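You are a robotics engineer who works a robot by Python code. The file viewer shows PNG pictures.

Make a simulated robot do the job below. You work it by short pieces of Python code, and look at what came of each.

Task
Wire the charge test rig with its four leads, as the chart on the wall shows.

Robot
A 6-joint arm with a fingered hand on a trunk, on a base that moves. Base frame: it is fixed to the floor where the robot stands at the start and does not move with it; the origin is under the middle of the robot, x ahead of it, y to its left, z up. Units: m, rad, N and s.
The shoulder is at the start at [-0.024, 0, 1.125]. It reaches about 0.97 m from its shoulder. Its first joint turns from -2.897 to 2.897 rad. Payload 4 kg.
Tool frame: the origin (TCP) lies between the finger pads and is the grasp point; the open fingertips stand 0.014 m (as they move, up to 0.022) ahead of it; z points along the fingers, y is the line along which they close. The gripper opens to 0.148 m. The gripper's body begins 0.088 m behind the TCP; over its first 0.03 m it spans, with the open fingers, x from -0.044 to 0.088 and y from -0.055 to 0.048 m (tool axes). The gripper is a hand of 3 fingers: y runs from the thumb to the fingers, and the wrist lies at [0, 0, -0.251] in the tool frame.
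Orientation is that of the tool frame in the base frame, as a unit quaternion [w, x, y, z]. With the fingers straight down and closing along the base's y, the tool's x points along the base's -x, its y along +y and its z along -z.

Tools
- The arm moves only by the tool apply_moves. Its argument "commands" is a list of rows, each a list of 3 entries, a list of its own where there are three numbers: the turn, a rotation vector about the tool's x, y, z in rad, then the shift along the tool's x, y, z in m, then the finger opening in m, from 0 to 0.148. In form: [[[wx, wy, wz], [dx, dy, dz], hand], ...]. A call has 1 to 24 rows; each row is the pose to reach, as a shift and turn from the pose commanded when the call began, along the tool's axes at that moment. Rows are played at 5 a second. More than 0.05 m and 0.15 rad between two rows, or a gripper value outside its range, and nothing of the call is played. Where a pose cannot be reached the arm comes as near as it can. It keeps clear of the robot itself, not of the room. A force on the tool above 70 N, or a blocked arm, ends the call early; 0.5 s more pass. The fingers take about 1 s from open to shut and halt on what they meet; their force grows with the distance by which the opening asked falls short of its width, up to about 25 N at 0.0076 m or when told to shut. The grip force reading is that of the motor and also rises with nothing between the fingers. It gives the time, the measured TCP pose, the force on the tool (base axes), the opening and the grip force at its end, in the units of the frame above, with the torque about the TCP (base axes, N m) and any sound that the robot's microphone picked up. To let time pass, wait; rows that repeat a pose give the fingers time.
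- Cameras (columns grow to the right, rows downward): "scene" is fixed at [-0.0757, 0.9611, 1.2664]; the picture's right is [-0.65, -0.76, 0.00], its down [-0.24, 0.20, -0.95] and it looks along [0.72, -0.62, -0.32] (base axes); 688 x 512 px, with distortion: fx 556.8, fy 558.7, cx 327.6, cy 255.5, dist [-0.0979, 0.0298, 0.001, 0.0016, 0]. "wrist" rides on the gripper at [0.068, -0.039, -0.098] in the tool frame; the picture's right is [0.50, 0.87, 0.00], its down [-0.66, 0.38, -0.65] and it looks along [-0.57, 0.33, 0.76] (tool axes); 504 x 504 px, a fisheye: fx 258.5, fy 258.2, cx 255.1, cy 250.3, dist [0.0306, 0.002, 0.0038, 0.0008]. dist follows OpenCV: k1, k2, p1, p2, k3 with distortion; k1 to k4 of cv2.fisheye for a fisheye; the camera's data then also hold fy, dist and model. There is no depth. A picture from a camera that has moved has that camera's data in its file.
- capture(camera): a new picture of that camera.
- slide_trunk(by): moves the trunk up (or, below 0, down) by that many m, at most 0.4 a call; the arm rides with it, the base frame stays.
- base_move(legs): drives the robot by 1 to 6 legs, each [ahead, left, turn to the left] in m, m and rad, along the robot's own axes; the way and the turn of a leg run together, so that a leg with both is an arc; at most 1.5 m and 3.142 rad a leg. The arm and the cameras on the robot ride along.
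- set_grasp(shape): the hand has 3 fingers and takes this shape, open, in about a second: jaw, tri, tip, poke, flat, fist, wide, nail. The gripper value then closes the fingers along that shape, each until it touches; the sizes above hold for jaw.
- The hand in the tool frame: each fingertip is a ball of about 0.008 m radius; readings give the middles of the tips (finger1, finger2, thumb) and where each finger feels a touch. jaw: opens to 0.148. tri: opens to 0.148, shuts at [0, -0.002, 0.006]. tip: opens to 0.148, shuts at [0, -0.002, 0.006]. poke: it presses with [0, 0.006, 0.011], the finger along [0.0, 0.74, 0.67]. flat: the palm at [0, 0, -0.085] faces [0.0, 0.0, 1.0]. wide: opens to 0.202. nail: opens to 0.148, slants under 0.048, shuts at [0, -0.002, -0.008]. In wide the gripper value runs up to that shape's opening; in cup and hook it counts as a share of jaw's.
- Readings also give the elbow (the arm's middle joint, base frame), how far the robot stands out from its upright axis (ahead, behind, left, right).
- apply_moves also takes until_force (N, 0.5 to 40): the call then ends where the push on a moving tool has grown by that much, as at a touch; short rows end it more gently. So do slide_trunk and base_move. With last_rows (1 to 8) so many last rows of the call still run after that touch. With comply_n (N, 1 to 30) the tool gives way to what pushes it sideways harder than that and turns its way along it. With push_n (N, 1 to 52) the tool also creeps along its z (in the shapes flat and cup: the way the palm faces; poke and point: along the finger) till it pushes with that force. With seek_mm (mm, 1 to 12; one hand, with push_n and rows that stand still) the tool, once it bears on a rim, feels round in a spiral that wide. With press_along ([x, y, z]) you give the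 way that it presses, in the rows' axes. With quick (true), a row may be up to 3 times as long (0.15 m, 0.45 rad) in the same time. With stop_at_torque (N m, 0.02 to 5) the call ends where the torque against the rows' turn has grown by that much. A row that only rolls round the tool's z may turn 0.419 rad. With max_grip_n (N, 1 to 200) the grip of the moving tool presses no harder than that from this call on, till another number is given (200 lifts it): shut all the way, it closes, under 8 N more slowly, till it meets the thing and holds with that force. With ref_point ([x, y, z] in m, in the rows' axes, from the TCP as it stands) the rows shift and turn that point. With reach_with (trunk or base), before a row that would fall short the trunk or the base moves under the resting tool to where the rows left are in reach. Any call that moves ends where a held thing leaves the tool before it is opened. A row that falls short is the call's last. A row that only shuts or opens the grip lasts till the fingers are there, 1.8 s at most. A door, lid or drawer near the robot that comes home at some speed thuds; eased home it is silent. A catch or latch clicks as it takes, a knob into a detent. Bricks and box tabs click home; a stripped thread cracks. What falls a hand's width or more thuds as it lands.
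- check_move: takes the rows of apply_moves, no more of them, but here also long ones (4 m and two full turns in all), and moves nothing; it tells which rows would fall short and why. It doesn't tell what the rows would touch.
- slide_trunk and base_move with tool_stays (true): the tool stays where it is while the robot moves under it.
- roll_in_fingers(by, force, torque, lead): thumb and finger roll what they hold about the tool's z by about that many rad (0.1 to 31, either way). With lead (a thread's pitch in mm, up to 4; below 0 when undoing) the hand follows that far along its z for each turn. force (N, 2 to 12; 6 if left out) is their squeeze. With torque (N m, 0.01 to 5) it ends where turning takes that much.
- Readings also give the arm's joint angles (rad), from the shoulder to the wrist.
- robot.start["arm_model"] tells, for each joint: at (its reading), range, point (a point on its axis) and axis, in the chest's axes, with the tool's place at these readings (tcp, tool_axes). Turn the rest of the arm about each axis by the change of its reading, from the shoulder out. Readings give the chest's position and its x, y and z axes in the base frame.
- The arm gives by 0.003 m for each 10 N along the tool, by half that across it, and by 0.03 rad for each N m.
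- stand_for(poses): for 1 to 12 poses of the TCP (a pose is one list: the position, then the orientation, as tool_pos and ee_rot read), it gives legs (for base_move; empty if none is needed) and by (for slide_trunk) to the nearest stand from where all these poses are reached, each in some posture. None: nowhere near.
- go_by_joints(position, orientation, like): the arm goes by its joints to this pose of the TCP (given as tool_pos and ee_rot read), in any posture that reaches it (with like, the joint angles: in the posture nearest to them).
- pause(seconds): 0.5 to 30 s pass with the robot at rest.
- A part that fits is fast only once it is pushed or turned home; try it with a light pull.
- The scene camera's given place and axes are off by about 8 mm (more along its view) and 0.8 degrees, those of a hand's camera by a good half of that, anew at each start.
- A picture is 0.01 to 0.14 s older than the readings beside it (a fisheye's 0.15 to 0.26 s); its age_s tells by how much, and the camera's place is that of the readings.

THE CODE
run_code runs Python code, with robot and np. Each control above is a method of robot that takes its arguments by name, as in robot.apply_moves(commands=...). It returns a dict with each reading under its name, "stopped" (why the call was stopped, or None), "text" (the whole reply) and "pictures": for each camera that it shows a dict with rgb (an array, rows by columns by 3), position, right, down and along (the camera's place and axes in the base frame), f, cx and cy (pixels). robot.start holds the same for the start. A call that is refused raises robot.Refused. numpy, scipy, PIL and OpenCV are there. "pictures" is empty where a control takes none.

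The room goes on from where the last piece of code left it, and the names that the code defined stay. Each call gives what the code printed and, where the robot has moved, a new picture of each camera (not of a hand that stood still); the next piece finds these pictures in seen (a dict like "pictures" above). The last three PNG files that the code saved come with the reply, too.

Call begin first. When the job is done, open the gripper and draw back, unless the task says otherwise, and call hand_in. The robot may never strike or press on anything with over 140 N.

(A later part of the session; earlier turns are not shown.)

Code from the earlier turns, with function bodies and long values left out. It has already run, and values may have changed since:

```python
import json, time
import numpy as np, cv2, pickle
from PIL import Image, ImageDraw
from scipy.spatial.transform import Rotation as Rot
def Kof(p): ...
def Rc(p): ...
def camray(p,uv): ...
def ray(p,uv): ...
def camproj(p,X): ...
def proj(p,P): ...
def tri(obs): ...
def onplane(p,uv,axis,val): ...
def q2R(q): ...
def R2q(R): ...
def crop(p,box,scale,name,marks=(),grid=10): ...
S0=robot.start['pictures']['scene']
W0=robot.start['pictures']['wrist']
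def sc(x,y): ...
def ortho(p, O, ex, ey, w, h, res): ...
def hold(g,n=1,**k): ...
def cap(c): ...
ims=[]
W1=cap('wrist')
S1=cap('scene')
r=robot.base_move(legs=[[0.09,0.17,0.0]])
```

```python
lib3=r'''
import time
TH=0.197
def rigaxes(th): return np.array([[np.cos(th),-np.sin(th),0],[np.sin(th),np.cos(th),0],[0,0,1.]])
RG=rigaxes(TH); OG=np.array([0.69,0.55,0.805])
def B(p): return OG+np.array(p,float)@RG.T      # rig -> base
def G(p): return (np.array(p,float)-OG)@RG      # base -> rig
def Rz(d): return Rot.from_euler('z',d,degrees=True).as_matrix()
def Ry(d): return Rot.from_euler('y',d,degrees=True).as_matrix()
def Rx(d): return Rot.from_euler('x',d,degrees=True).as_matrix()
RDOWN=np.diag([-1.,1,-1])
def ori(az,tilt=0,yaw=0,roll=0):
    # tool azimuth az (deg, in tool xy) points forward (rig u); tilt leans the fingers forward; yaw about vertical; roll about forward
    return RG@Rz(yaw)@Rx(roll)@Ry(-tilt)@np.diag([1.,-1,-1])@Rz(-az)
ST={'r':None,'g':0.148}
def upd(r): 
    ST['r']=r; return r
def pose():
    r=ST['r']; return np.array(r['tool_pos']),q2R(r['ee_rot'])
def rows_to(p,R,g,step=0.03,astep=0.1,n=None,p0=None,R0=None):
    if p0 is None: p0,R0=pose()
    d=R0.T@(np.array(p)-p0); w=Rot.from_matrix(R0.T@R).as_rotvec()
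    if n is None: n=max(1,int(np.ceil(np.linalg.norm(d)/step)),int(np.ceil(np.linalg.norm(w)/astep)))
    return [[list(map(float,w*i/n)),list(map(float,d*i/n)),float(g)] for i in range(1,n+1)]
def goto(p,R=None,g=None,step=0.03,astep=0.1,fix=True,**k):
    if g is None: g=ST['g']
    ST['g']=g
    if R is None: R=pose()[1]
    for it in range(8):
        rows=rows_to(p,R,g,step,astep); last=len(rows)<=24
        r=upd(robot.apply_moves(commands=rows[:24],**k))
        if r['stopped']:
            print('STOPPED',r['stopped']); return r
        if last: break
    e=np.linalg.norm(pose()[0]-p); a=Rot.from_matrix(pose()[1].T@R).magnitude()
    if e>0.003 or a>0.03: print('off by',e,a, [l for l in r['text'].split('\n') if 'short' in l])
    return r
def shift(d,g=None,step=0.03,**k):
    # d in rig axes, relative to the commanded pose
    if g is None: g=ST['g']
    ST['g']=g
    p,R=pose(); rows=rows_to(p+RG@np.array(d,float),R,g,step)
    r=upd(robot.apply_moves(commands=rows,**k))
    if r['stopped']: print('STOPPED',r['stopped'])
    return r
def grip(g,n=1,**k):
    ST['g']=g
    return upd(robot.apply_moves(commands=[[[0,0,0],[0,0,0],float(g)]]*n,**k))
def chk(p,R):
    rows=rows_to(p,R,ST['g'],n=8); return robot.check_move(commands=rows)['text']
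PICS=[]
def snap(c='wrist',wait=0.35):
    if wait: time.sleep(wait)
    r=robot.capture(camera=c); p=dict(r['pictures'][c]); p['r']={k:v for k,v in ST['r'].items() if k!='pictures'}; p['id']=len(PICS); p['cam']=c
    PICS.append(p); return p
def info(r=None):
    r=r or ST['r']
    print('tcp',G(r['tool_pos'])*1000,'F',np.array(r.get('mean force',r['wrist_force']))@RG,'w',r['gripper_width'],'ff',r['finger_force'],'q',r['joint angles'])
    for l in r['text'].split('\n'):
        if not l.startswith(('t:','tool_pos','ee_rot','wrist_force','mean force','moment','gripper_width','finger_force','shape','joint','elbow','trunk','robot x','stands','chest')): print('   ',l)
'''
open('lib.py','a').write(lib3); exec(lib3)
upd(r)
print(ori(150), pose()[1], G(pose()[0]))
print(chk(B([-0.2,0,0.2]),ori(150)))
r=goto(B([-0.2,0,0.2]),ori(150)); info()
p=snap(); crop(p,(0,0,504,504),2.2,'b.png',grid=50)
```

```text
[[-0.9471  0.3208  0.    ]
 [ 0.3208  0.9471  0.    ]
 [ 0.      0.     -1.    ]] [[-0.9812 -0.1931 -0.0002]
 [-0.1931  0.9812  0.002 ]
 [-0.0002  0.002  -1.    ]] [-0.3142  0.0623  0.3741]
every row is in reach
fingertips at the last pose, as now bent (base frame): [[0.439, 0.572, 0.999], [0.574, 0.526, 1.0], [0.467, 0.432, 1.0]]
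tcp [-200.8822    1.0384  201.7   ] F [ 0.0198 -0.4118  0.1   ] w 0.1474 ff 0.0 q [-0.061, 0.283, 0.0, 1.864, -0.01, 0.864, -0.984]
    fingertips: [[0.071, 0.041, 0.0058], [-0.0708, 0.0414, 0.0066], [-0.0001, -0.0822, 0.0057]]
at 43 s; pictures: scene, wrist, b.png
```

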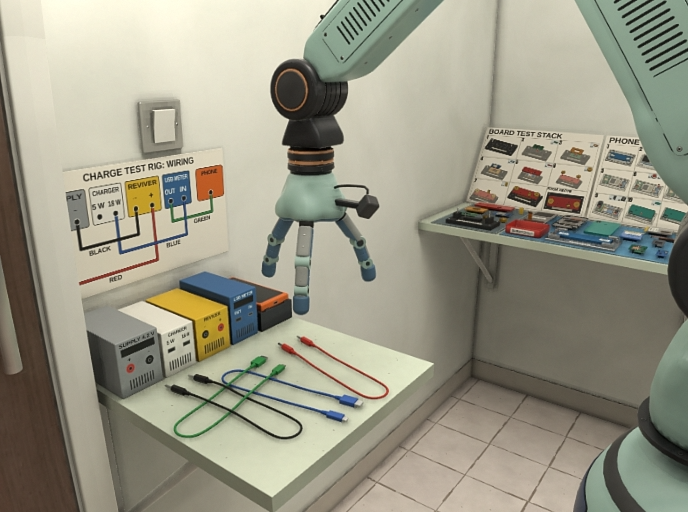

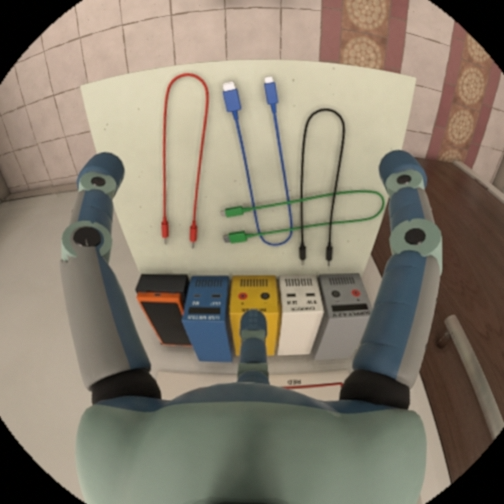

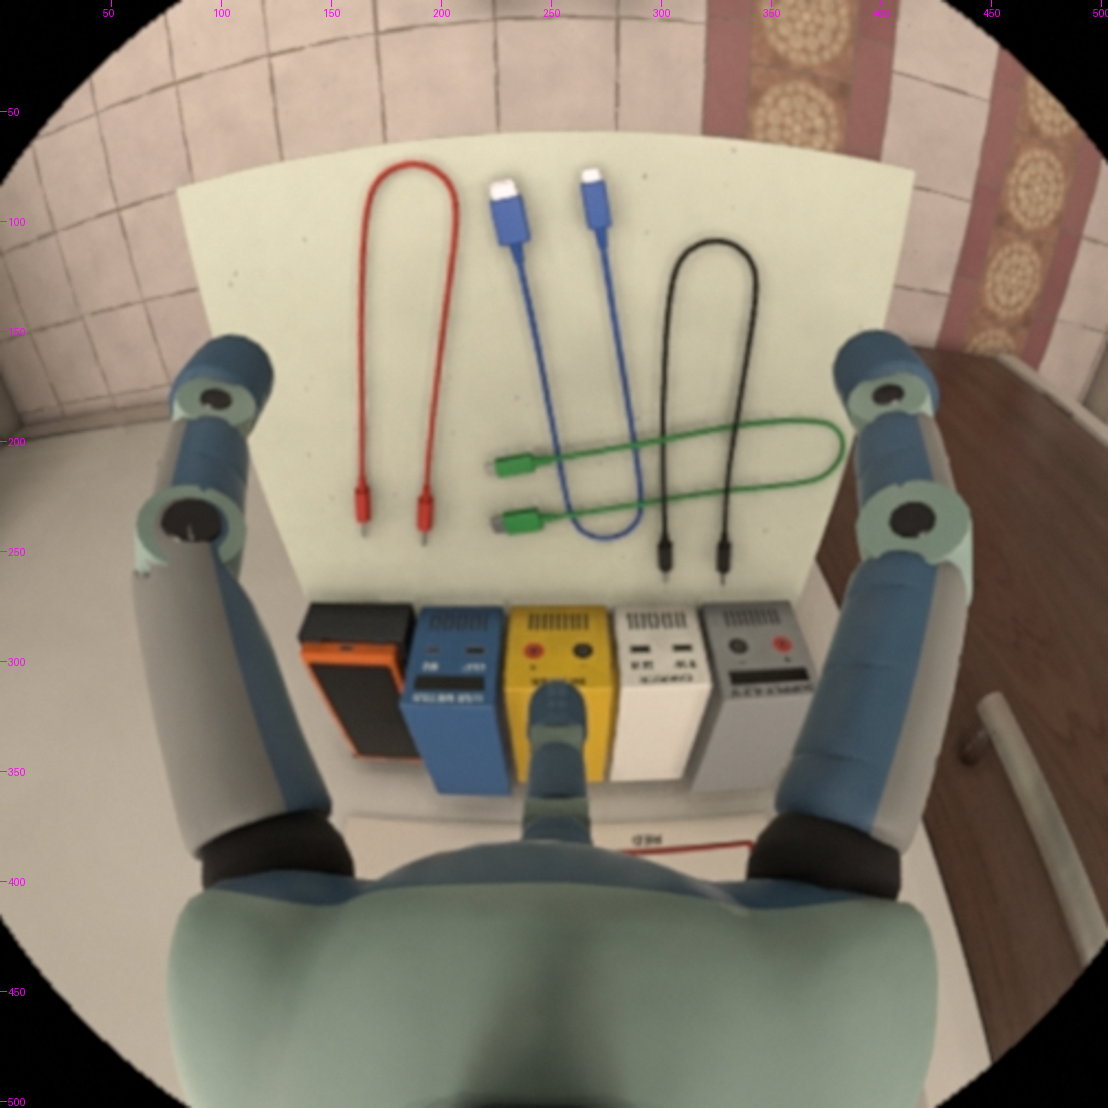

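```python
sv=[((-0.14,0.02,0.24),ori(150,50)),
    ((-0.13,0.0,0.14),ori(150,35)),
    ((-0.10,-0.09,0.08),ori(150,30)),
    ((-0.10,0.0,0.08),ori(150,30)),
    ((-0.10,0.09,0.08),ori(150,30))]
for P,R in sv:
    print(chk(B(P),R).split('\n')[0])
    r=goto(B(P),R); 
    if r['stopped']: break
    info(); p=snap(); s=snap('scene',0)
for i,n in ((1,'c'),(5,'d'),(9,'e')):
    Image.fromarray(PICS[i]['rgb'][::-1,::-1]).resize((1108,1108),Image.BICUBIC).save(n+'.png')
```

```text
would fall short: row 7, 8 (row 7: the arm can't take that pose from this posture; short by 0.01 m and 0.122 rad; another posture of the arm reaches the last pose; with reach_with the robot looks for a place from which the rows are in reach)
off by 0.019609494768587775 0.21706124976041352 ["out of reach, approached as far as the arm can: row 8 (row 8: the arm can't take that pose from this posture; short by 0.01 m and 0.105 rad)"]
tcp [-155.2511   14.059   229.2   ] F [ 0.8826 -0.1762  0.3   ] w 0.1474 ff 0.1 q [-0.11, 0.103, 0.0, 2.238, -1.391, 0.073, 0.415]
    fingertips: [[0.071, 0.041, 0.0058], [-0.0708, 0.0414, 0.0066], [-0.0001, -0.0822, 0.0057]]
    out of reach, approached as far as the arm can: row 8 (row 8: the arm can't take that pose from this posture; short by 0.01 m and 0.105 rad)
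every row is in reach
off by 0.0031908021730170247 0.006875966603456199 []
tcp [-127.122    -1.3447  140.3   ] F [ 0.4903 -0.0979  1.    ] w 0.1474 ff 0.0 q [-0.065, 0.356, 0.0, 2.171, -2.826, 0.138, 1.822]
    fingertips: [[0.071, 0.041, 0.0058], [-0.0708, 0.0414, 0.0066], [-0.0001, -0.0822, 0.0057]]
would fall short: row 3, 4, 5, 6, 7, 8 (row 3: joint 4 at its end (1 is at the shoulder); short by 0.015 m and 0.017 rad; another posture of the arm reaches the last pose; with reach_with the robot looks for a place from which the rows are in reach)
off by 0.08536692665519832 0.061844733070139886 ['out of reach, approached as far as the arm can: row 2 (row 2: joint 4 at its end (1 is at the shoulder); short by 0.029 m and 0.035 rad)']
tcp [-120.5836  -20.6987  125.4   ] F [ 0.157  -0.2353  0.    ] w 0.1474 ff 0.1 q [-0.023, 0.401, 0.0, 2.129, -2.868, 0.106, 1.833]
    fingertips: [[0.071, 0.041, 0.0058], [-0.0708, 0.0414, 0.0066], [-0.0001, -0.0822, 0.0057]]
    out of reach, approached as far as the arm can: row 2 (row 2: joint 4 at its end (1 is at the shoulder); short by 0.029 m and 0.035 rad)
every row is in reach
tcp [-98.9216   1.4906  80.5   ] F [-0.4512  0.294   0.3   ] w 0.1474 ff 0.0 q [-0.061, 0.538, 0.0, 2.012, -2.637, 0.077, 1.642]
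    fingertips: [[0.071, 0.041, 0.0058], [-0.0708, 0.0414, 0.0066], [-0.0001, -0.0822, 0.0057]]
every row is in reach
tcp [-100.0745   90.2327   80.    ] F [ 0.5297 -0.4116 -0.2   ] w 0.1474 ff 0.1 q [-0.25, 0.56, 0.0, 1.965, -1.689, 0.147, 0.838]
    fingertips: [[0.071, 0.041, 0.0058], [-0.0708, 0.0414, 0.0066], [-0.0001, -0.0822, 0.0057]]
at 49 s; pictures: scene, wrist, c.png, d.png, e.png
```

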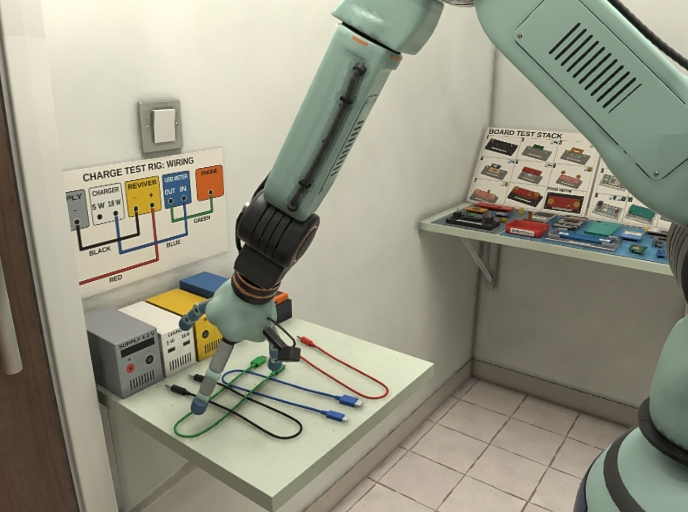

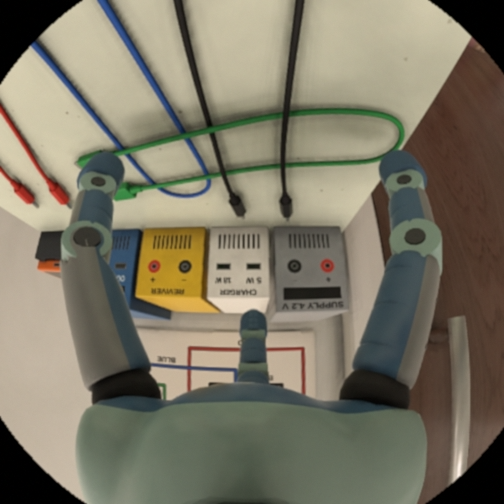

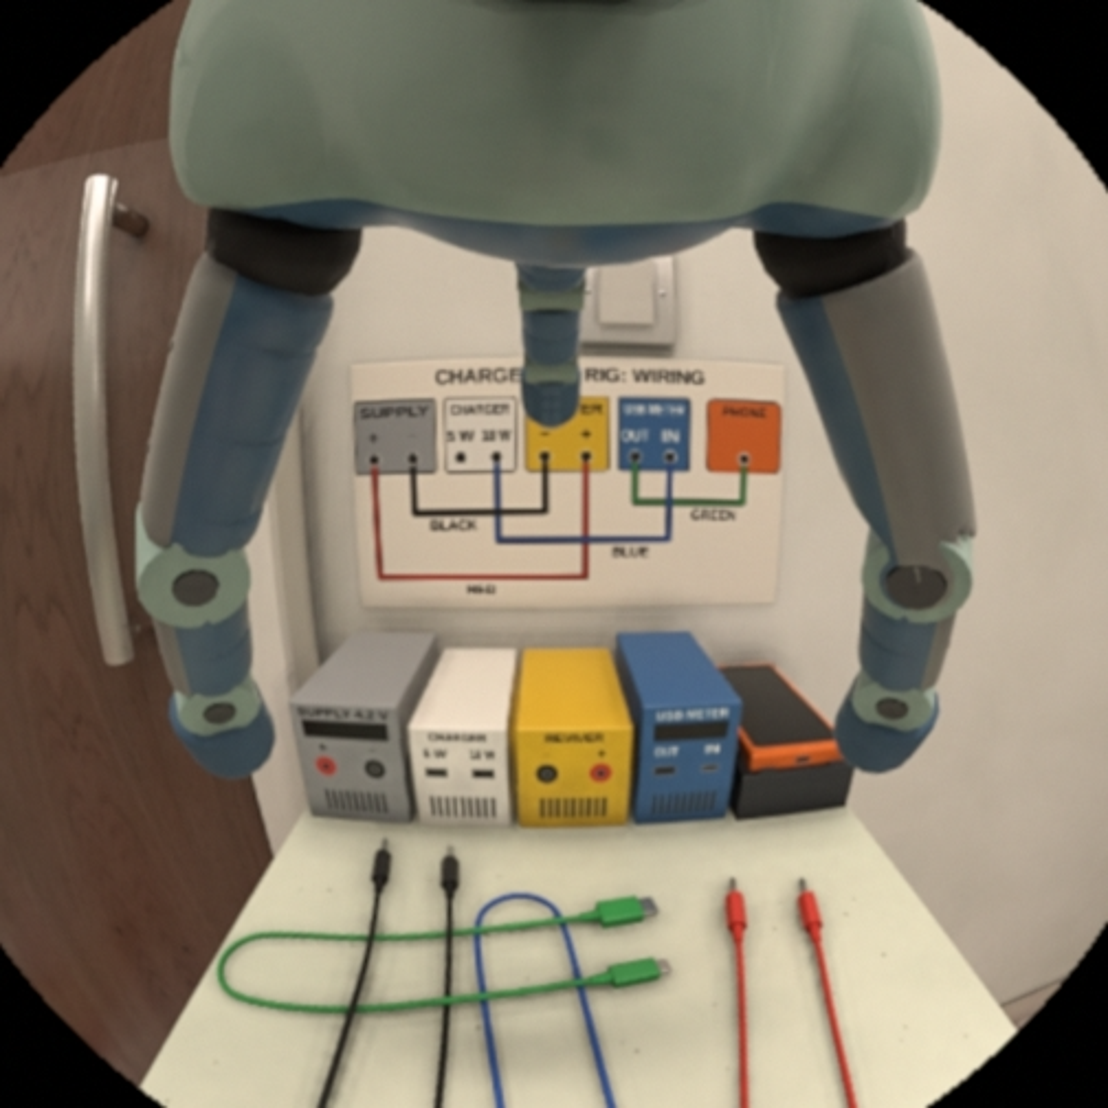

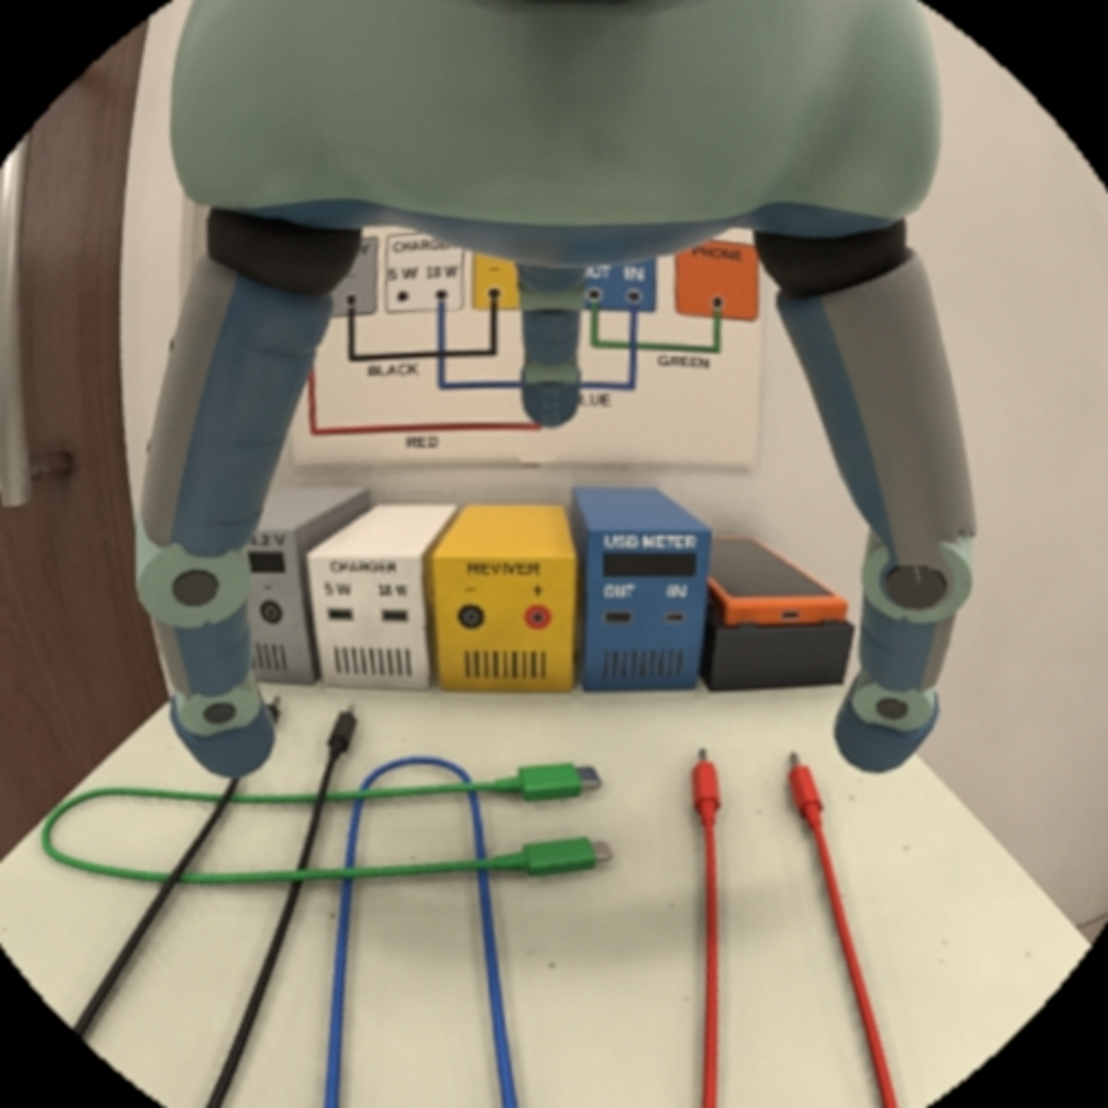

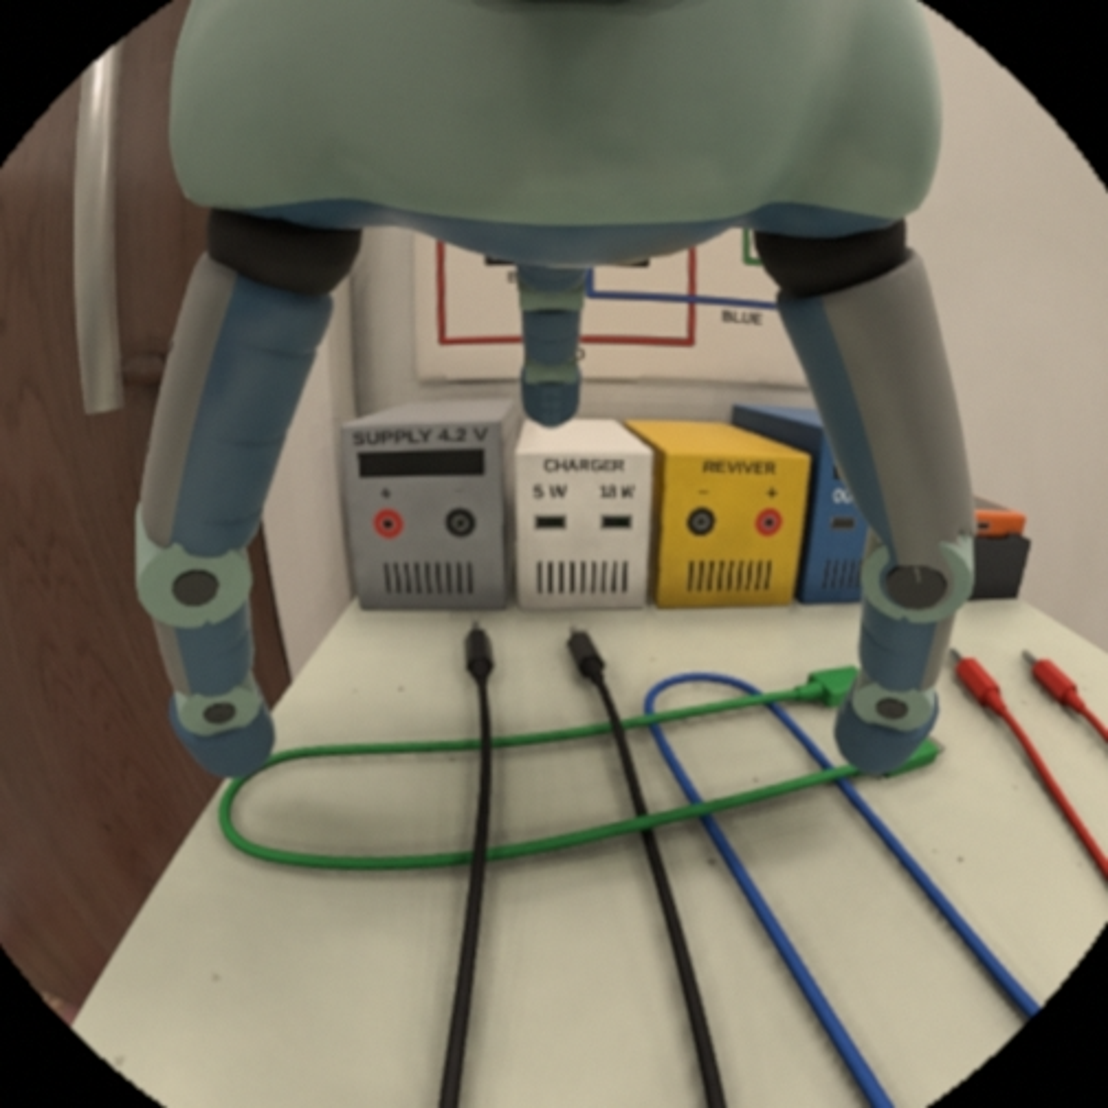

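```python
lib4=r'''
from scipy.optimize import least_squares
AM=robot.start['arm_model']; JI=[0,1,3,4,5,6]
def fk_chest(q,pts=False):
    R=np.eye(3); t=np.zeros(3); out=[]
    for i in range(7):
        pt=np.array(AM['point'][i]); out.append(R@pt+t)
        if i==2: continue
        ax=np.array(AM['axis'][i]); ax=ax/np.linalg.norm(ax)
        Ri=Rot.from_rotvec(ax*(q[i]-AM['at'][i])).as_matrix()
        t=t+R@(pt-Ri@pt); R=R@Ri
    p=R@np.array(AM['tcp'])+t; RR=R@np.array(AM['tool_axes']).T
    return (p,RR,out) if pts else (p,RR)
def chest(r=None):
    r=r or ST['r']; return np.array(r['chest position']),np.array(r['chest axes']).T
def ik(p,R,q0,ch=None):
    cp,cR=ch or chest(); pc=cR.T@(p-cp); Rcc=cR.T@R
    def f(x):
        q=np.zeros(7); q[JI]=x; a,b=fk_chest(q)
        return np.r_[a-pc,0.3*Rot.from_matrix(b.T@Rcc).as_rotvec()]
    s=least_squares(f,np.array(q0)[JI]); q=np.zeros(7); q[JI]=s.x
    return q,np.linalg.norm(s.fun)
'''
open('lib.py','a').write(lib4); exec(lib4)
cp,cR=chest(); a,b=fk_chest(ST['r']['joint angles']); print(cp+cR@a,pose()[0],Rot.from_matrix((cR@b).T@pose()[1]).magnitude())
r=goto(B((-0.16,0.05,0.16)),ori(150,20)); info()
r=upd(robot.slide_trunk(by=-0.2,tool_stays=True)); print(r['text'])
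```

```text
[0.5737 0.6166 0.8847] [0.5742 0.6189 0.885 ] 0.001896664002728605
off by 0.004504072348207858 0.005712850373156727 []
tcp [-163.2659   47.474   161.8   ] F [-0.3725 -0.3335 -0.1   ] w 0.1474 ff 0.1 q [-0.178, 0.291, 0.0, 2.063, -0.26, 0.316, -0.646]
    fingertips: [[0.071, 0.041, 0.0058], [-0.0708, 0.0414, 0.0066], [-0.0001, -0.0822, 0.0057]]
t: 53.6
tool_pos: [0.5198, 0.5644, 0.9686]
ee_rot: [0.166, 0.16, 0.971, 0.062]
wrist_force: [0.6, 0.4, -0.4]
moment: [-0.02, 0.02, -0.04]
gripper_width: 0.1474
finger_force: 0.1
shape: jaw
fingertips: [[0.071, 0.041, 0.0058], [-0.0708, 0.0414, 0.0066], [-0.0001, -0.0822, 0.0057]]
joint angles: [-0.208, -0.072, 0.0, 1.772, -0.147, 0.873, -0.784]
elbow: [0.1217, 0.4161, 1.2849]
trunk travel left (down, up): [-0.075, 0.242]
robot x, y, heading: [0.0591, 0.3993, 0.196]
stands out: [0.576, 0.316, 0.39, 0.26]
chest position: [0.0008, 0.3888, 0.9294]
chest axes: [[0.9563, 0.1852, -0.2263], [-0.1902, 0.9817, 0.0], [0.2221, 0.043, 0.9741]]
at 54 s; pictures: scene, wrist
```

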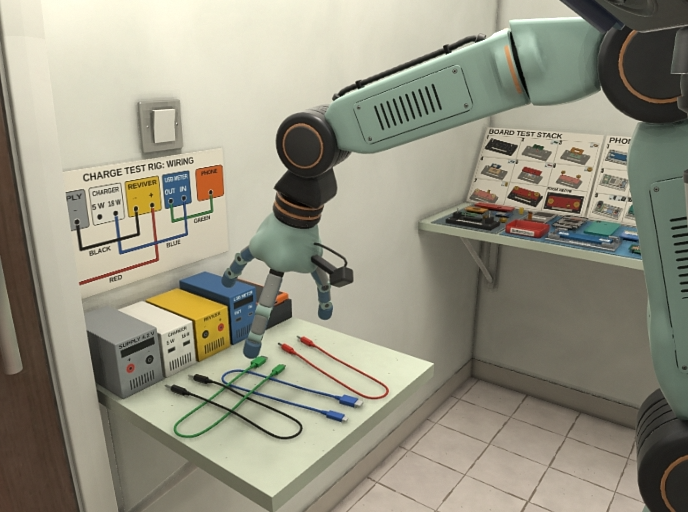

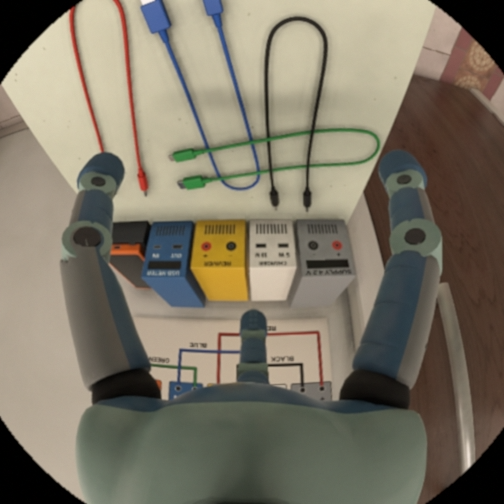

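```python
def settle(p,R,g=None,tol=0.0006,n=2,**k):
    r=goto(p,R,g,**k)
    for i in range(n):
        if r['stopped']: break
        if np.linalg.norm(pose()[0]-p)<tol and Rot.from_matrix(pose()[1].T@R).magnitude()<0.005: break
        r=goto(p,R,g,**k)
    return r
sv=[((-0.10,0.10,0.075),ori(150,30)),
    ((-0.10,0.03,0.075),ori(150,35)),
    ((-0.10,-0.04,0.075),ori(150,35)),
    ((-0.10,-0.11,0.075),ori(150,30)),
    ((-0.12,-0.08,0.10),ori(150,20,30)),
    ((-0.12,0.0,0.12),ori(150,25,0,25)),
    ((-0.12,0.0,0.12),ori(150,25,0,-25)),
    ((-0.12,0.05,0.10),ori(150,20,-30)),
    ((-0.13,0.0,0.06),ori(150,0,0)),
    ((-0.13,0.0,0.10),ori(110,20,0)),
    ((-0.13,0.0,0.10),ori(190,20,0)),
    ]
for P,R in sv:
    t=chk(B(P),R).split('\n')[0]
    if 'every' not in t: print(t); continue
    r=goto(B(P),R); 
    if r['stopped']: break
    r=upd(robot.pause(seconds=0.5))
    print(len(PICS),(G(r['tool_pos'])-P)*1000,r['joint angles'],r['chest position']); p=snap(); s=snap('scene',0)
W=[p for p in PICS if p['cam']=='wrist']
Image.fromarray(np.vstack([np.hstack([p['rgb'][::-1,::-1] for p in W[-9:][i:i+3]]) for i in (0,3,6)])).save('f.png')
```

```text
11 [-0.2555  1.5877 -2.6   ] [-0.307, 0.133, 0.0, 1.827, -0.442, 0.499, -0.433] [0.0007, 0.3888, 0.9295]
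13 [ 0.4987 -0.7592 -1.2   ] [-0.14, 0.061, 0.0, 1.962, -0.353, 0.297, -0.625] [0.0008, 0.3888, 0.9295]
15 [ 2.6051 -0.4188  0.5   ] [0.04, 0.054, 0.0, 1.96, 0.131, 0.291, -1.203] [0.0008, 0.3888, 0.9295]
17 [-1.4461 -1.2968 -0.5   ] [0.204, 0.099, 0.0, 1.864, 0.316, 0.457, -1.487] [0.0008, 0.3888, 0.9295]
19 [-1.1884  1.6037  0.8   ] [0.225, 0.129, 0.0, 1.677, 0.374, 0.883, -1.995] [0.0008, 0.3888, 0.9295]
21 [-0.3369 -0.0476  0.6   ] [0.178, 0.054, 0.0, 1.817, 0.75, 0.798, -1.595] [0.0008, 0.3888, 0.9295]
23 [-0.3764  0.7761 -0.6   ] [-0.305, 0.084, 0.0, 1.784, -0.791, 0.876, -0.393] [0.0008, 0.3888, 0.9295]
25 [ 1.4875 -1.567   0.6   ] [-0.272, 0.147, 0.0, 1.655, -0.387, 0.901, -0.059] [0.0008, 0.3888, 0.9295]
27 [-0.2022  1.6155 -0.6   ] [-0.056, 0.29, 0.0, 1.499, -0.012, 1.122, -0.995] [0.0007, 0.3888, 0.9295]
29 [-1.3384 -1.5228  0.6   ] [-0.063, 0.051, 0.0, 1.784, -0.054, 0.733, -0.267] [0.0008, 0.3888, 0.9295]
31 [ 0.8576 -0.2276  0.6   ] [-0.07, 0.054, 0.0, 1.782, -0.059, 0.731, -1.648] [0.0008, 0.3888, 0.9295]
at 78 s; pictures: scene, wrist, f.png
```

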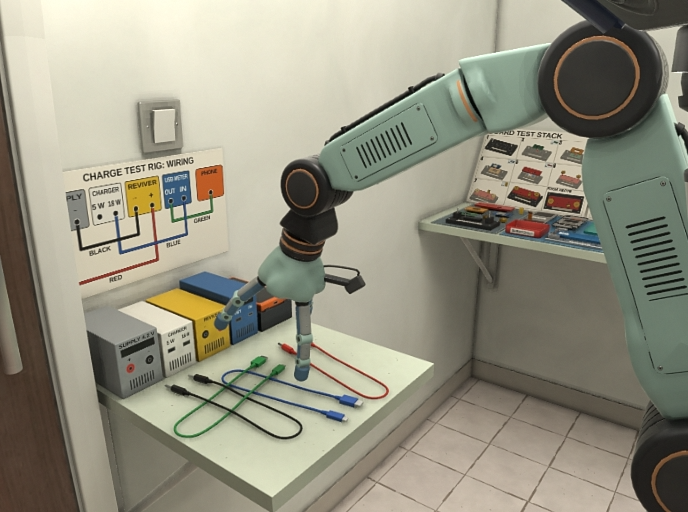

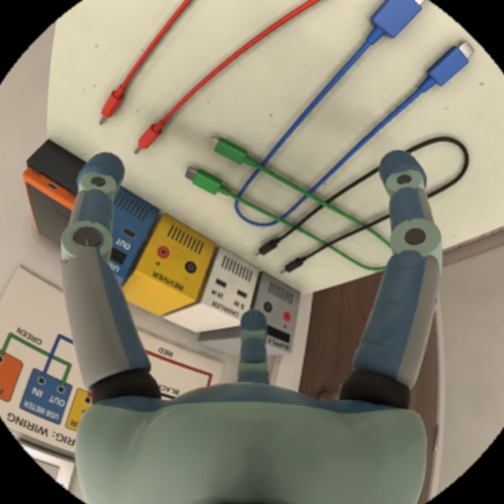

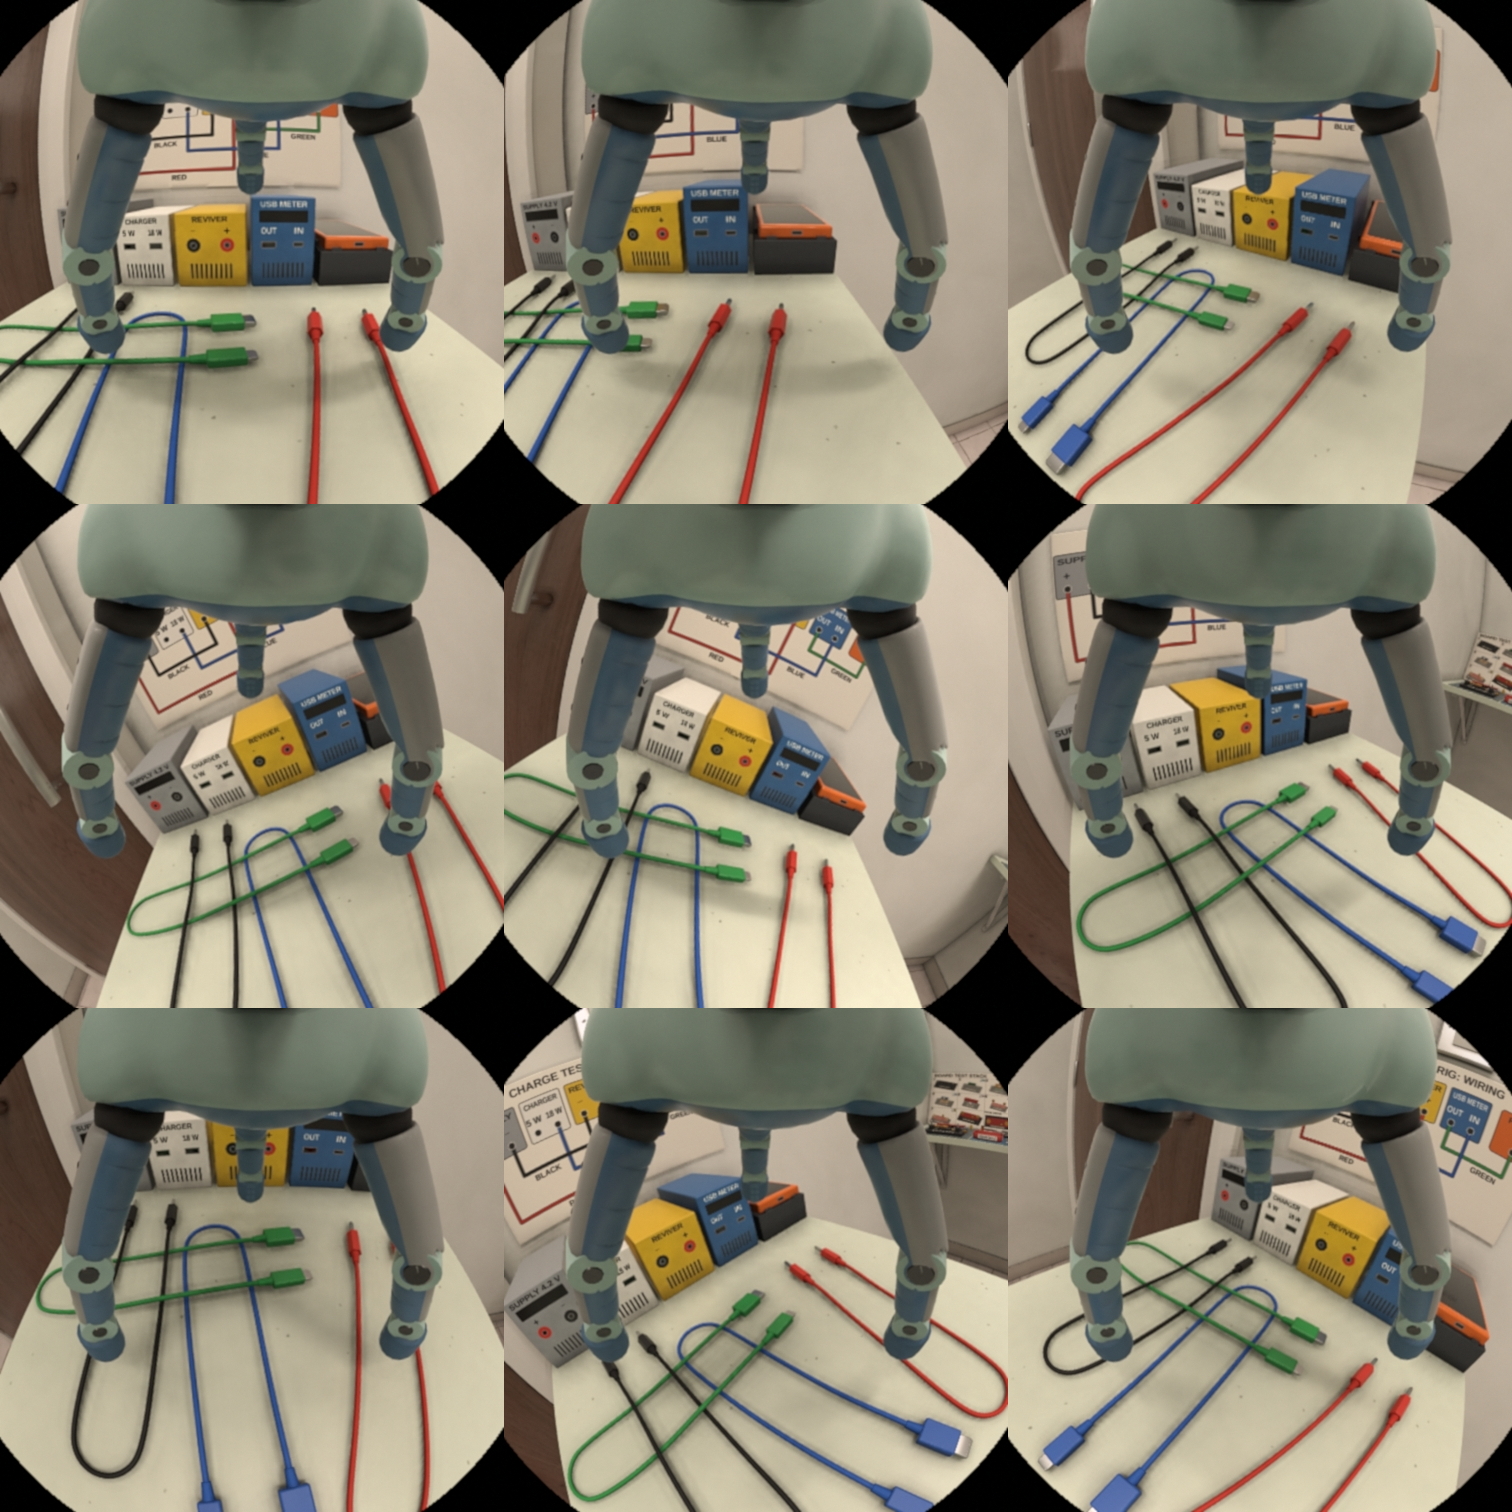

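```python
def fl(x,y,s=1108/504): return (503-(x/s-.5),503-(y/s-.5))
def ft(x,y): return (503-x%504,503-y%504)
A=PICS[9]
print(G(tri([(A,fl(769,522)),(PICS[15],ft(228,245)),(PICS[19],ft(1273,226)),(PICS[25],ft(1245,727)),(PICS[29],ft(689,1246))])[0]))
print(G(tri([(A,fl(388,524)),(PICS[21],ft(155,805)),(PICS[29],ft(545,1332)),(PICS[31],ft(1225,1195))])[0]))
U,V,Z=RG.T
def panel(p,u,res=0.0004,v0=0.2,v1=-0.2,z0=0.11,z1=-0.01): return ortho(p,B((u,v0,z0)),-V,-Z,v0-v1,z0-z1,res)
Image.fromarray(np.vstack([panel(PICS[i],0.012) for i in (11,13,15,17)])).save('a.png')
```

```text
[ 0.0233 -0.0192  0.0551]
[0.0195 0.1565 0.056 ]
at 78 s; pictures: a.png
```

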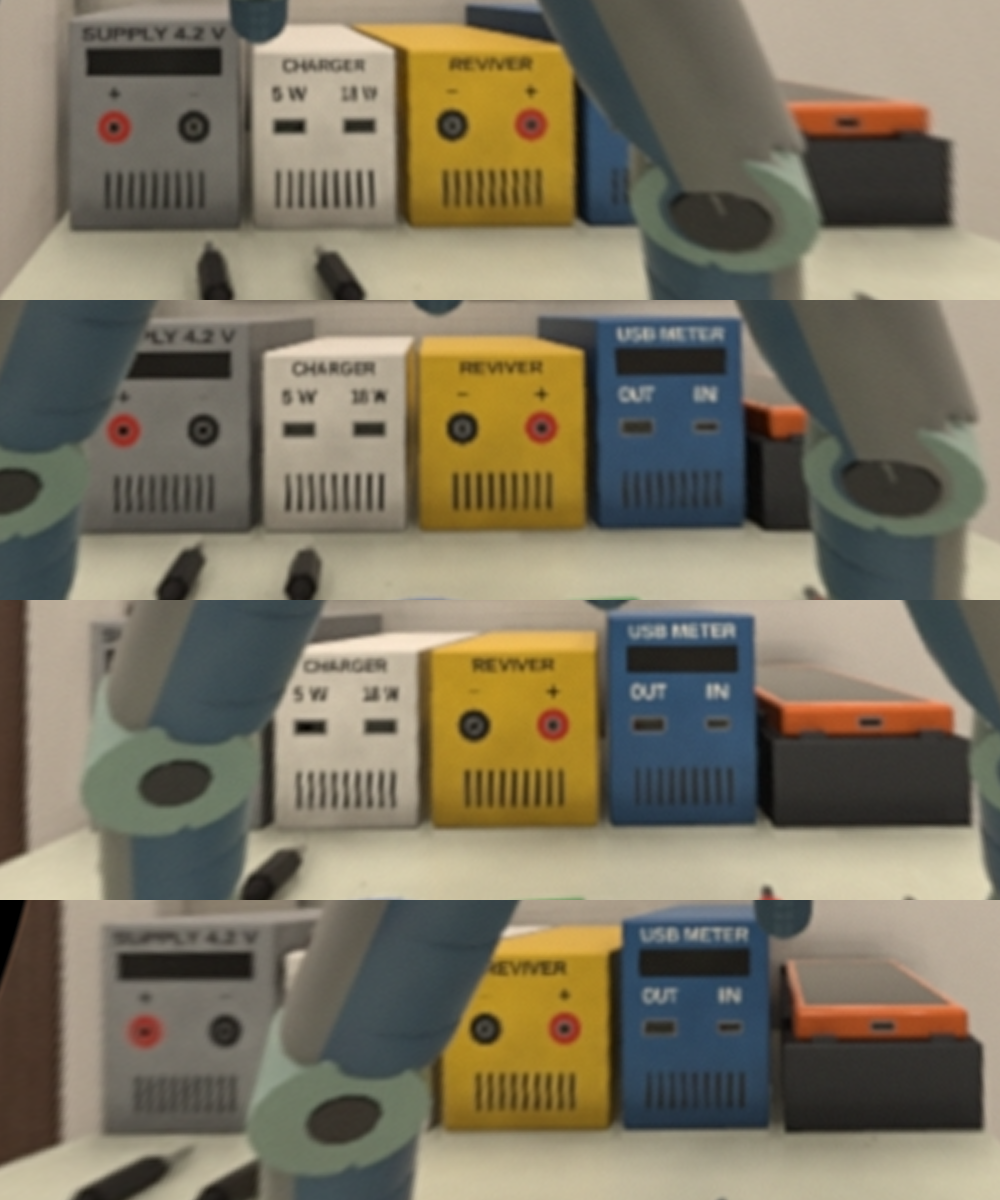

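```python
W=[p for p in PICS if p['cam']=='wrist']
st=np.stack([p['rgb'].astype(float) for p in W])
mk=np.zeros((504,504),np.uint8)
for poly in ([(78,165),(95,148),(120,152),(128,172),(116,200),(116,262),(152,365),(163,392),(230,378),(236,310),(270,306),(273,378),(338,392),(350,362),(386,255),(386,200),(376,170),(390,147),(420,150),(430,180),(446,235),(445,270),(415,385),(432,420),(428,504),(76,504),(74,415),(88,385),(58,260),(60,225),(76,200)],):
    cv2.fillPoly(mk,[np.array(poly,np.int32)],255)
yy,xx=np.mgrid[:504,:504]; mk[np.hypot(xx-255,yy-250)>285]=255
HM=cv2.dilate(mk,np.ones((3,3),np.uint8))
def corr(p,d):
    q=dict(p); R=Rc(p); q['position']=p['position']+R@d[:3]; R2=R@Rot.from_rotvec(d[3:6]).as_matrix()
    q['right'],q['down'],q['along']=R2.T; return q
# chart plane / table plane views
Image.fromarray(ortho(PICS[1],B((0.19,0.22,0.32)),-V,-Z,0.44,0.25,0.0005)).save('b.png')
Image.fromarray(ortho(PICS[0],B((0.05,0.22,0.015)),-V,-U,0.44,0.4,0.0005)).save('c.png')
Image.fromarray(panel(PICS[13],0.022)).save('a.png')
```

```text
at 78 s; pictures: b.png, c.png, a.png
```

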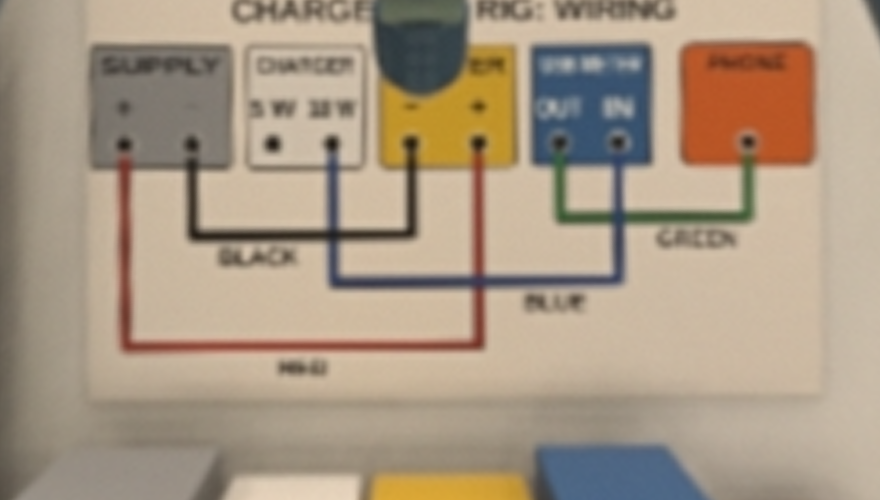

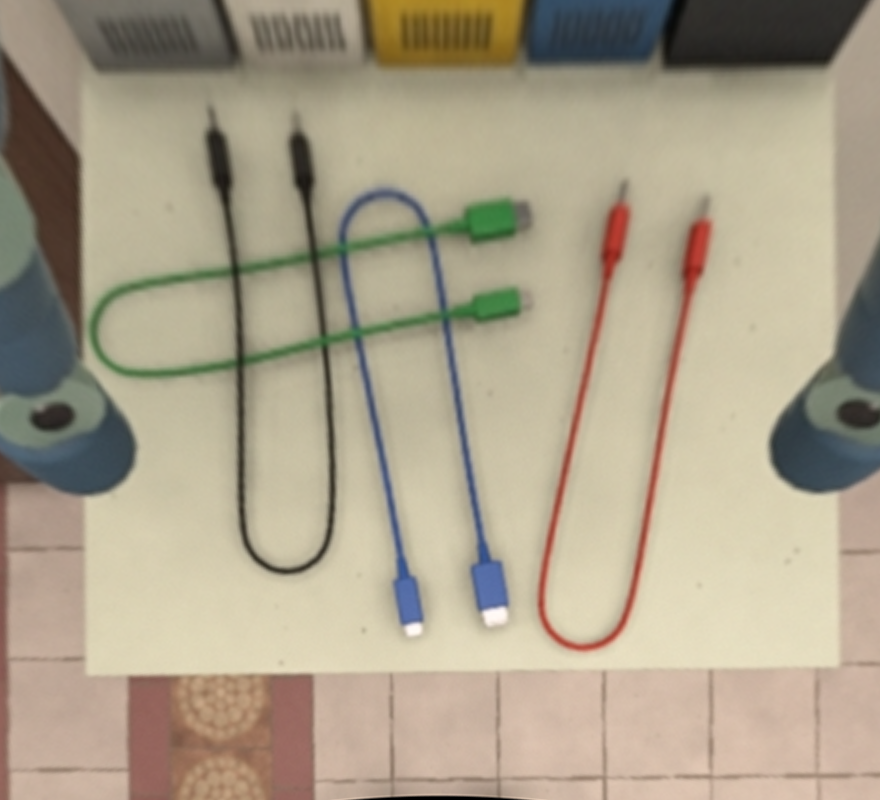

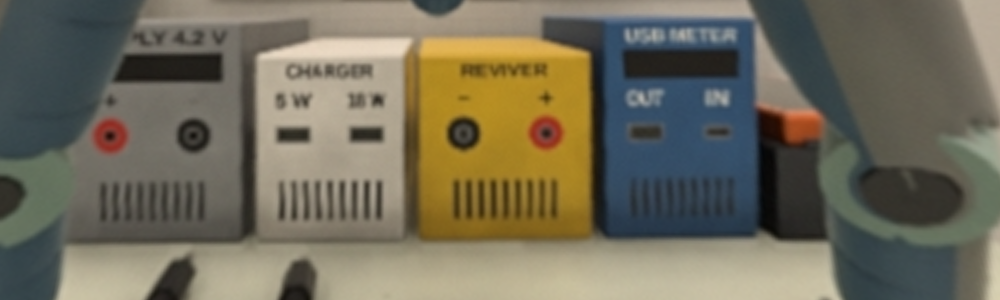

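```python
LM={}
def addp(n,x,y,ref,hw=.009,hh=.009): LM[n]=dict(X=B((0.022,0.2-x*.0004,0.11-y*.0004)),ex=-V,ey=-Z,hw=hw,hh=hh,ref=ref)
def addc(n,x,y,ref=1,hw=.018,hh=.015): LM[n]=dict(X=B((0.19,0.22-x*.0005,0.32-y*.0005)),ex=-V,ey=-Z,hw=hw,hh=hh,ref=ref)
def addt(n,x,y,ref=0,hw=.018,hh=.018): LM[n]=dict(X=B((0.05-y*.0005,0.22-x*.0005,0.018)),ex=-V,ey=-U,hw=hw,hh=hh,ref=ref)
for n,x,y in [('S+',110,135),('S-',193,135),('C5',294,135),('C18',367,135),('R-',464,133),('R+',546,133),('OUT',646,131),('IN',718,131)]: addp(n,x,y,13)
addp('PH',866,131,17,.009,.005)
addp('tCH',330,75,13,.018,.006); addp('tRE',505,72,13,.018,.006); addp('tME',680,42,13,.02,.005)
for n,x,y in [('c1',125,346),('c2',480,346),('c3',333,282),('c4',618,282),('c5',193,236),('c6',411,236),('c7',748,216),('c8',560,216),('c9',748,143),('c10',330,125),('c11',590,125)]: addc(n,x,y)
for n,x,y in [('gA',492,220),('gC',497,304),('bA',490,590),('bC',408,602),('rl',585,635),('kl',288,560),('gl',105,330),('bl',385,203)]: addt(n,x,y)
def patch(p,L,mar,res,mask=False):
    hw=round(L['hw']/res)*res+mar; hh=round(L['hh']/res)*res+mar
    n=int(round(2*hw/res))+1; m=int(round(2*hh/res))+1
    I,J=np.meshgrid(np.linspace(-hw,hw,n),np.linspace(-hh,hh,m))
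    P=L['X']+I[...,None]*L['ex']+J[...,None]*L['ey']
    uv=proj(p,P.reshape(-1,3)).reshape(m,n,2).astype(np.float32)
    im=cv2.remap(p['rgb'],uv[...,0],uv[...,1],cv2.INTER_CUBIC).astype(np.float32)
    if p['model']=='fisheye': bad=cv2.remap(HM,uv[...,0],uv[...,1],cv2.INTER_NEAREST,borderValue=255)
    else: bad=np.zeros((m,n))
    return im,bad
def match(p,L,T,mar,res):
    im,bad=patch(p,L,mar,res); k=int(round(mar/res))
    if bad[k:-k,k:-k].any(): return None
    c=cv2.matchTemplate(im,T,cv2.TM_CCOEFF_NORMED); j,i=np.unravel_index(c.argmax(),c.shape)
    if min(i,j)==0 or i==c.shape[1]-1 or j==c.shape[0]-1: return None
    di=.5*(c[j,i-1]-c[j,i+1])/(c[j,i-1]-2*c[j,i]+c[j,i+1]); dj=.5*(c[j-1,i]-c[j+1,i])/(c[j-1,i]-2*c[j,i]+c[j+1,i])
    return proj(p,L['X']+((i+di)*res-mar)*L['ex']+((j+dj)*res-mar)*L['ey']),c[j,i]
views={p['id']:p for p in W}; 
SA=dict(S0); SA['rgb']=np.mean([S0['rgb'],S1['rgb']],0).astype(np.uint8); views['s']=SA
HE=np.zeros(6); SE=np.zeros(6); PV={k:np.zeros(6) for k in views}
def cam(k,HE,SE,PV): return corr(views[k],SE) if k=='s' else corr(views[k],HE+PV[k])
res=0.00025
for n,L in LM.items(): L['T']=None
def observe(mar):
    obs=[]
    for n,L in LM.items():
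        T,b=patch(cam(L['ref'],HE,SE,PV),L,0,res)
        for k in views:
            m=match(cam(k,HE,SE,PV),L,T,mar*(1.6 if k=='s' or n[0]=='c' else 1)//res*res,res)
            if m and m[1]>0.8: obs.append((n,k,m[0],m[1]))
    return obs
def ba(obs,pv=(0.0003,0.001)):
    global HE,SE,PV
    names=list(LM); ks=[k for k in views if k!='s']
    byv={k:[o for o in obs if o[1]==k] for k in views}
    def un(x): return x[:6],x[6:12],{k:x[12+6*i:18+6*i] for i,k in enumerate(ks)},x[12+6*len(ks):].reshape(-1,3)
    X0=np.array([LM[n]['X'] for n in names])
    def f(x,full=True):
        h,s,pvv,X=un(x); out=[]
        for k,oo in byv.items():
            if not oo: continue
            e=proj(cam(k,h,s,pvv),X[[names.index(o[0]) for o in oo]])-np.array([o[2] for o in oo])
            out.append((e/np.array([0.5 if o[0][0] in 'gbrk' else 0.2 for o in oo])[:,None]).ravel())
        if not full: return out
        out+=[h/np.r_[[.004]*3,[.008]*3],s/np.r_[[.01]*3,[.015]*3]]+[pvv[k]/np.r_[[pv[0]]*3,[pv[1]]*3] for k in ks]+[((X-X0)/0.05).ravel()]
        return np.concatenate(out)
    x0=np.r_[HE,SE,np.concatenate([PV[k] for k in ks]),X0.ravel()]
    s=least_squares(f,x0,loss='soft_l1',f_scale=1.5,x_scale=0.001,max_nfev=25)
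    HE,SE,PV,X=un(s.x)
    for n,x in zip(names,X): LM[n]['X']=x
    e=np.concatenate(f(s.x,False)); print(len(obs),'median res',np.median(abs(e))*.2,'rms',e.std()*.2)
    return s
t0=time.time()
for mar in (0.008,0.004):
    obs=observe(mar); s=ba(obs); print(HE*1000,SE*1000,time.time()-t0)
for n,L in LM.items(): print(n,G(L['X'])*1000,sum(o[0]==n for o in obs))
for k in PV: print(k,PV[k]*1000)
```

```text
245 median res 0.03927915560019812 rms 0.37956411643500215
[  2.4606   0.0852 -10.4259  -5.517    0.3638   7.7694] [  0.2302   3.3519 -63.0071   9.3231   6.5105 -15.6609] 34.93334698677063
253 median res 0.03923557115327014 rms 0.07531510290432086
[  2.359    0.0619 -10.6215  -5.4674   0.2959   7.5891] [-3.256   3.144  -1.3493 -6.7721 -7.436  -0.8135] 58.32117056846619
S+ [ 19.2137 161.7874  60.4573] 9
S- [ 19.1847 127.8421  60.3053] 8
C5 [19.1314 86.2604 59.9735] 14
C18 [19.3633 56.3605 59.6183] 15
R- [19.9186 16.4004 60.0255] 15
R+ [ 20.0483 -17.3931  59.6981] 16
OUT [ 19.9998 -58.1754  60.3634] 14
IN [ 20.2661 -88.252   59.9345] 14
PH [  20.7434 -145.5985   60.3896] 9
tCH [19.5997 71.2945 84.4301] 12
tRE [19.9069 -0.7406 85.1607] 12
tME [ 20.5768 -73.3549  96.6207] 11
c1 [184.7205 162.5518 149.2063] 8
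c2 [185.4247 -17.3193 148.1183] 7
c3 [184.2636  57.3696 180.857 ] 6
c4 [185.7683 -87.5448 179.4605] 6
c5 [183.9229 127.767  204.8425] 5
c6 [185.2228  17.6327 203.6351] 2
c7 [ 185.3768 -153.8704  212.6903] 4
c8 [184.8894 -58.0993 213.4017] 2
c9 [ 187.6752 -154.6441  249.4148] 3
c10 [185.3097  58.2257 260.729 ] 2
c11 [183.6273 -73.5361 259.2346] 3
gA [-59.9049 -23.5347  19.5236] 14
gC [-102.4884  -26.3069   18.5014] 14
bA [-249.3567  -21.71     17.1394] 1
bC [-255.3981   20.621    17.7832] 1
rl [-272.8467  -70.51     17.2141] 1
kl [-233.7468   82.4043   17.5636] 3
gl [-113.2434  177.4021   17.1565] 6
bl [-47.3719  32.5623  16.7242] 16
0 [ 0.1923 -0.0205 -0.2004 -0.1039  1.0526 -0.0796]
1 [ 0.3595 -0.7177 -0.6014  3.6147  0.8237  0.2202]
3 [-0.2588 -0.0074  0.6499  1.9186 -0.5338 -0.024 ]
5 [-0.2693 -0.3165  0.3645  0.0337 -0.645   0.0393]
7 [ 0.6144 -0.6326 -0.2362  1.5932  1.1632 -0.5849]
9 [-1.0256 -0.3144 -0.0176  0.6189 -1.3696 -0.3158]
11 [ 0.5656  0.004   0.159  -0.1617  2.3144 -0.3231]
13 [ 0.0131  0.6265  0.2612 -1.4348  0.341   0.3603]
15 [ 0.1027 -0.3672  0.0874  0.2847 -0.5397  1.0703]
17 [-0.2265  0.0882 -0.0387 -0.3055 -0.379   0.1403]
19 [ 0.0735 -0.0904  0.4397  1.1775  0.2075 -0.3011]
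21 [ 0.0159  0.0318  0.1566 -1.1446  0.0175  1.1619]
23 [ 0.0224  0.1079 -0.1865 -0.3776 -0.2284 -0.2042]
25 [-0.3105  1.2061 -0.3794 -1.123  -0.7893  0.5369]
27 [ 0.1028  0.1473 -0.0166 -0.241   0.4518 -0.6519]
29 [-0.1639  0.8977  0.0261 -1.7822 -1.3952 -0.3396]
31 [-0.0053  0.1128 -0.5378 -0.4012  0.1843 -0.2454]
at 78 s; pictures: none, as the robot has not moved
```

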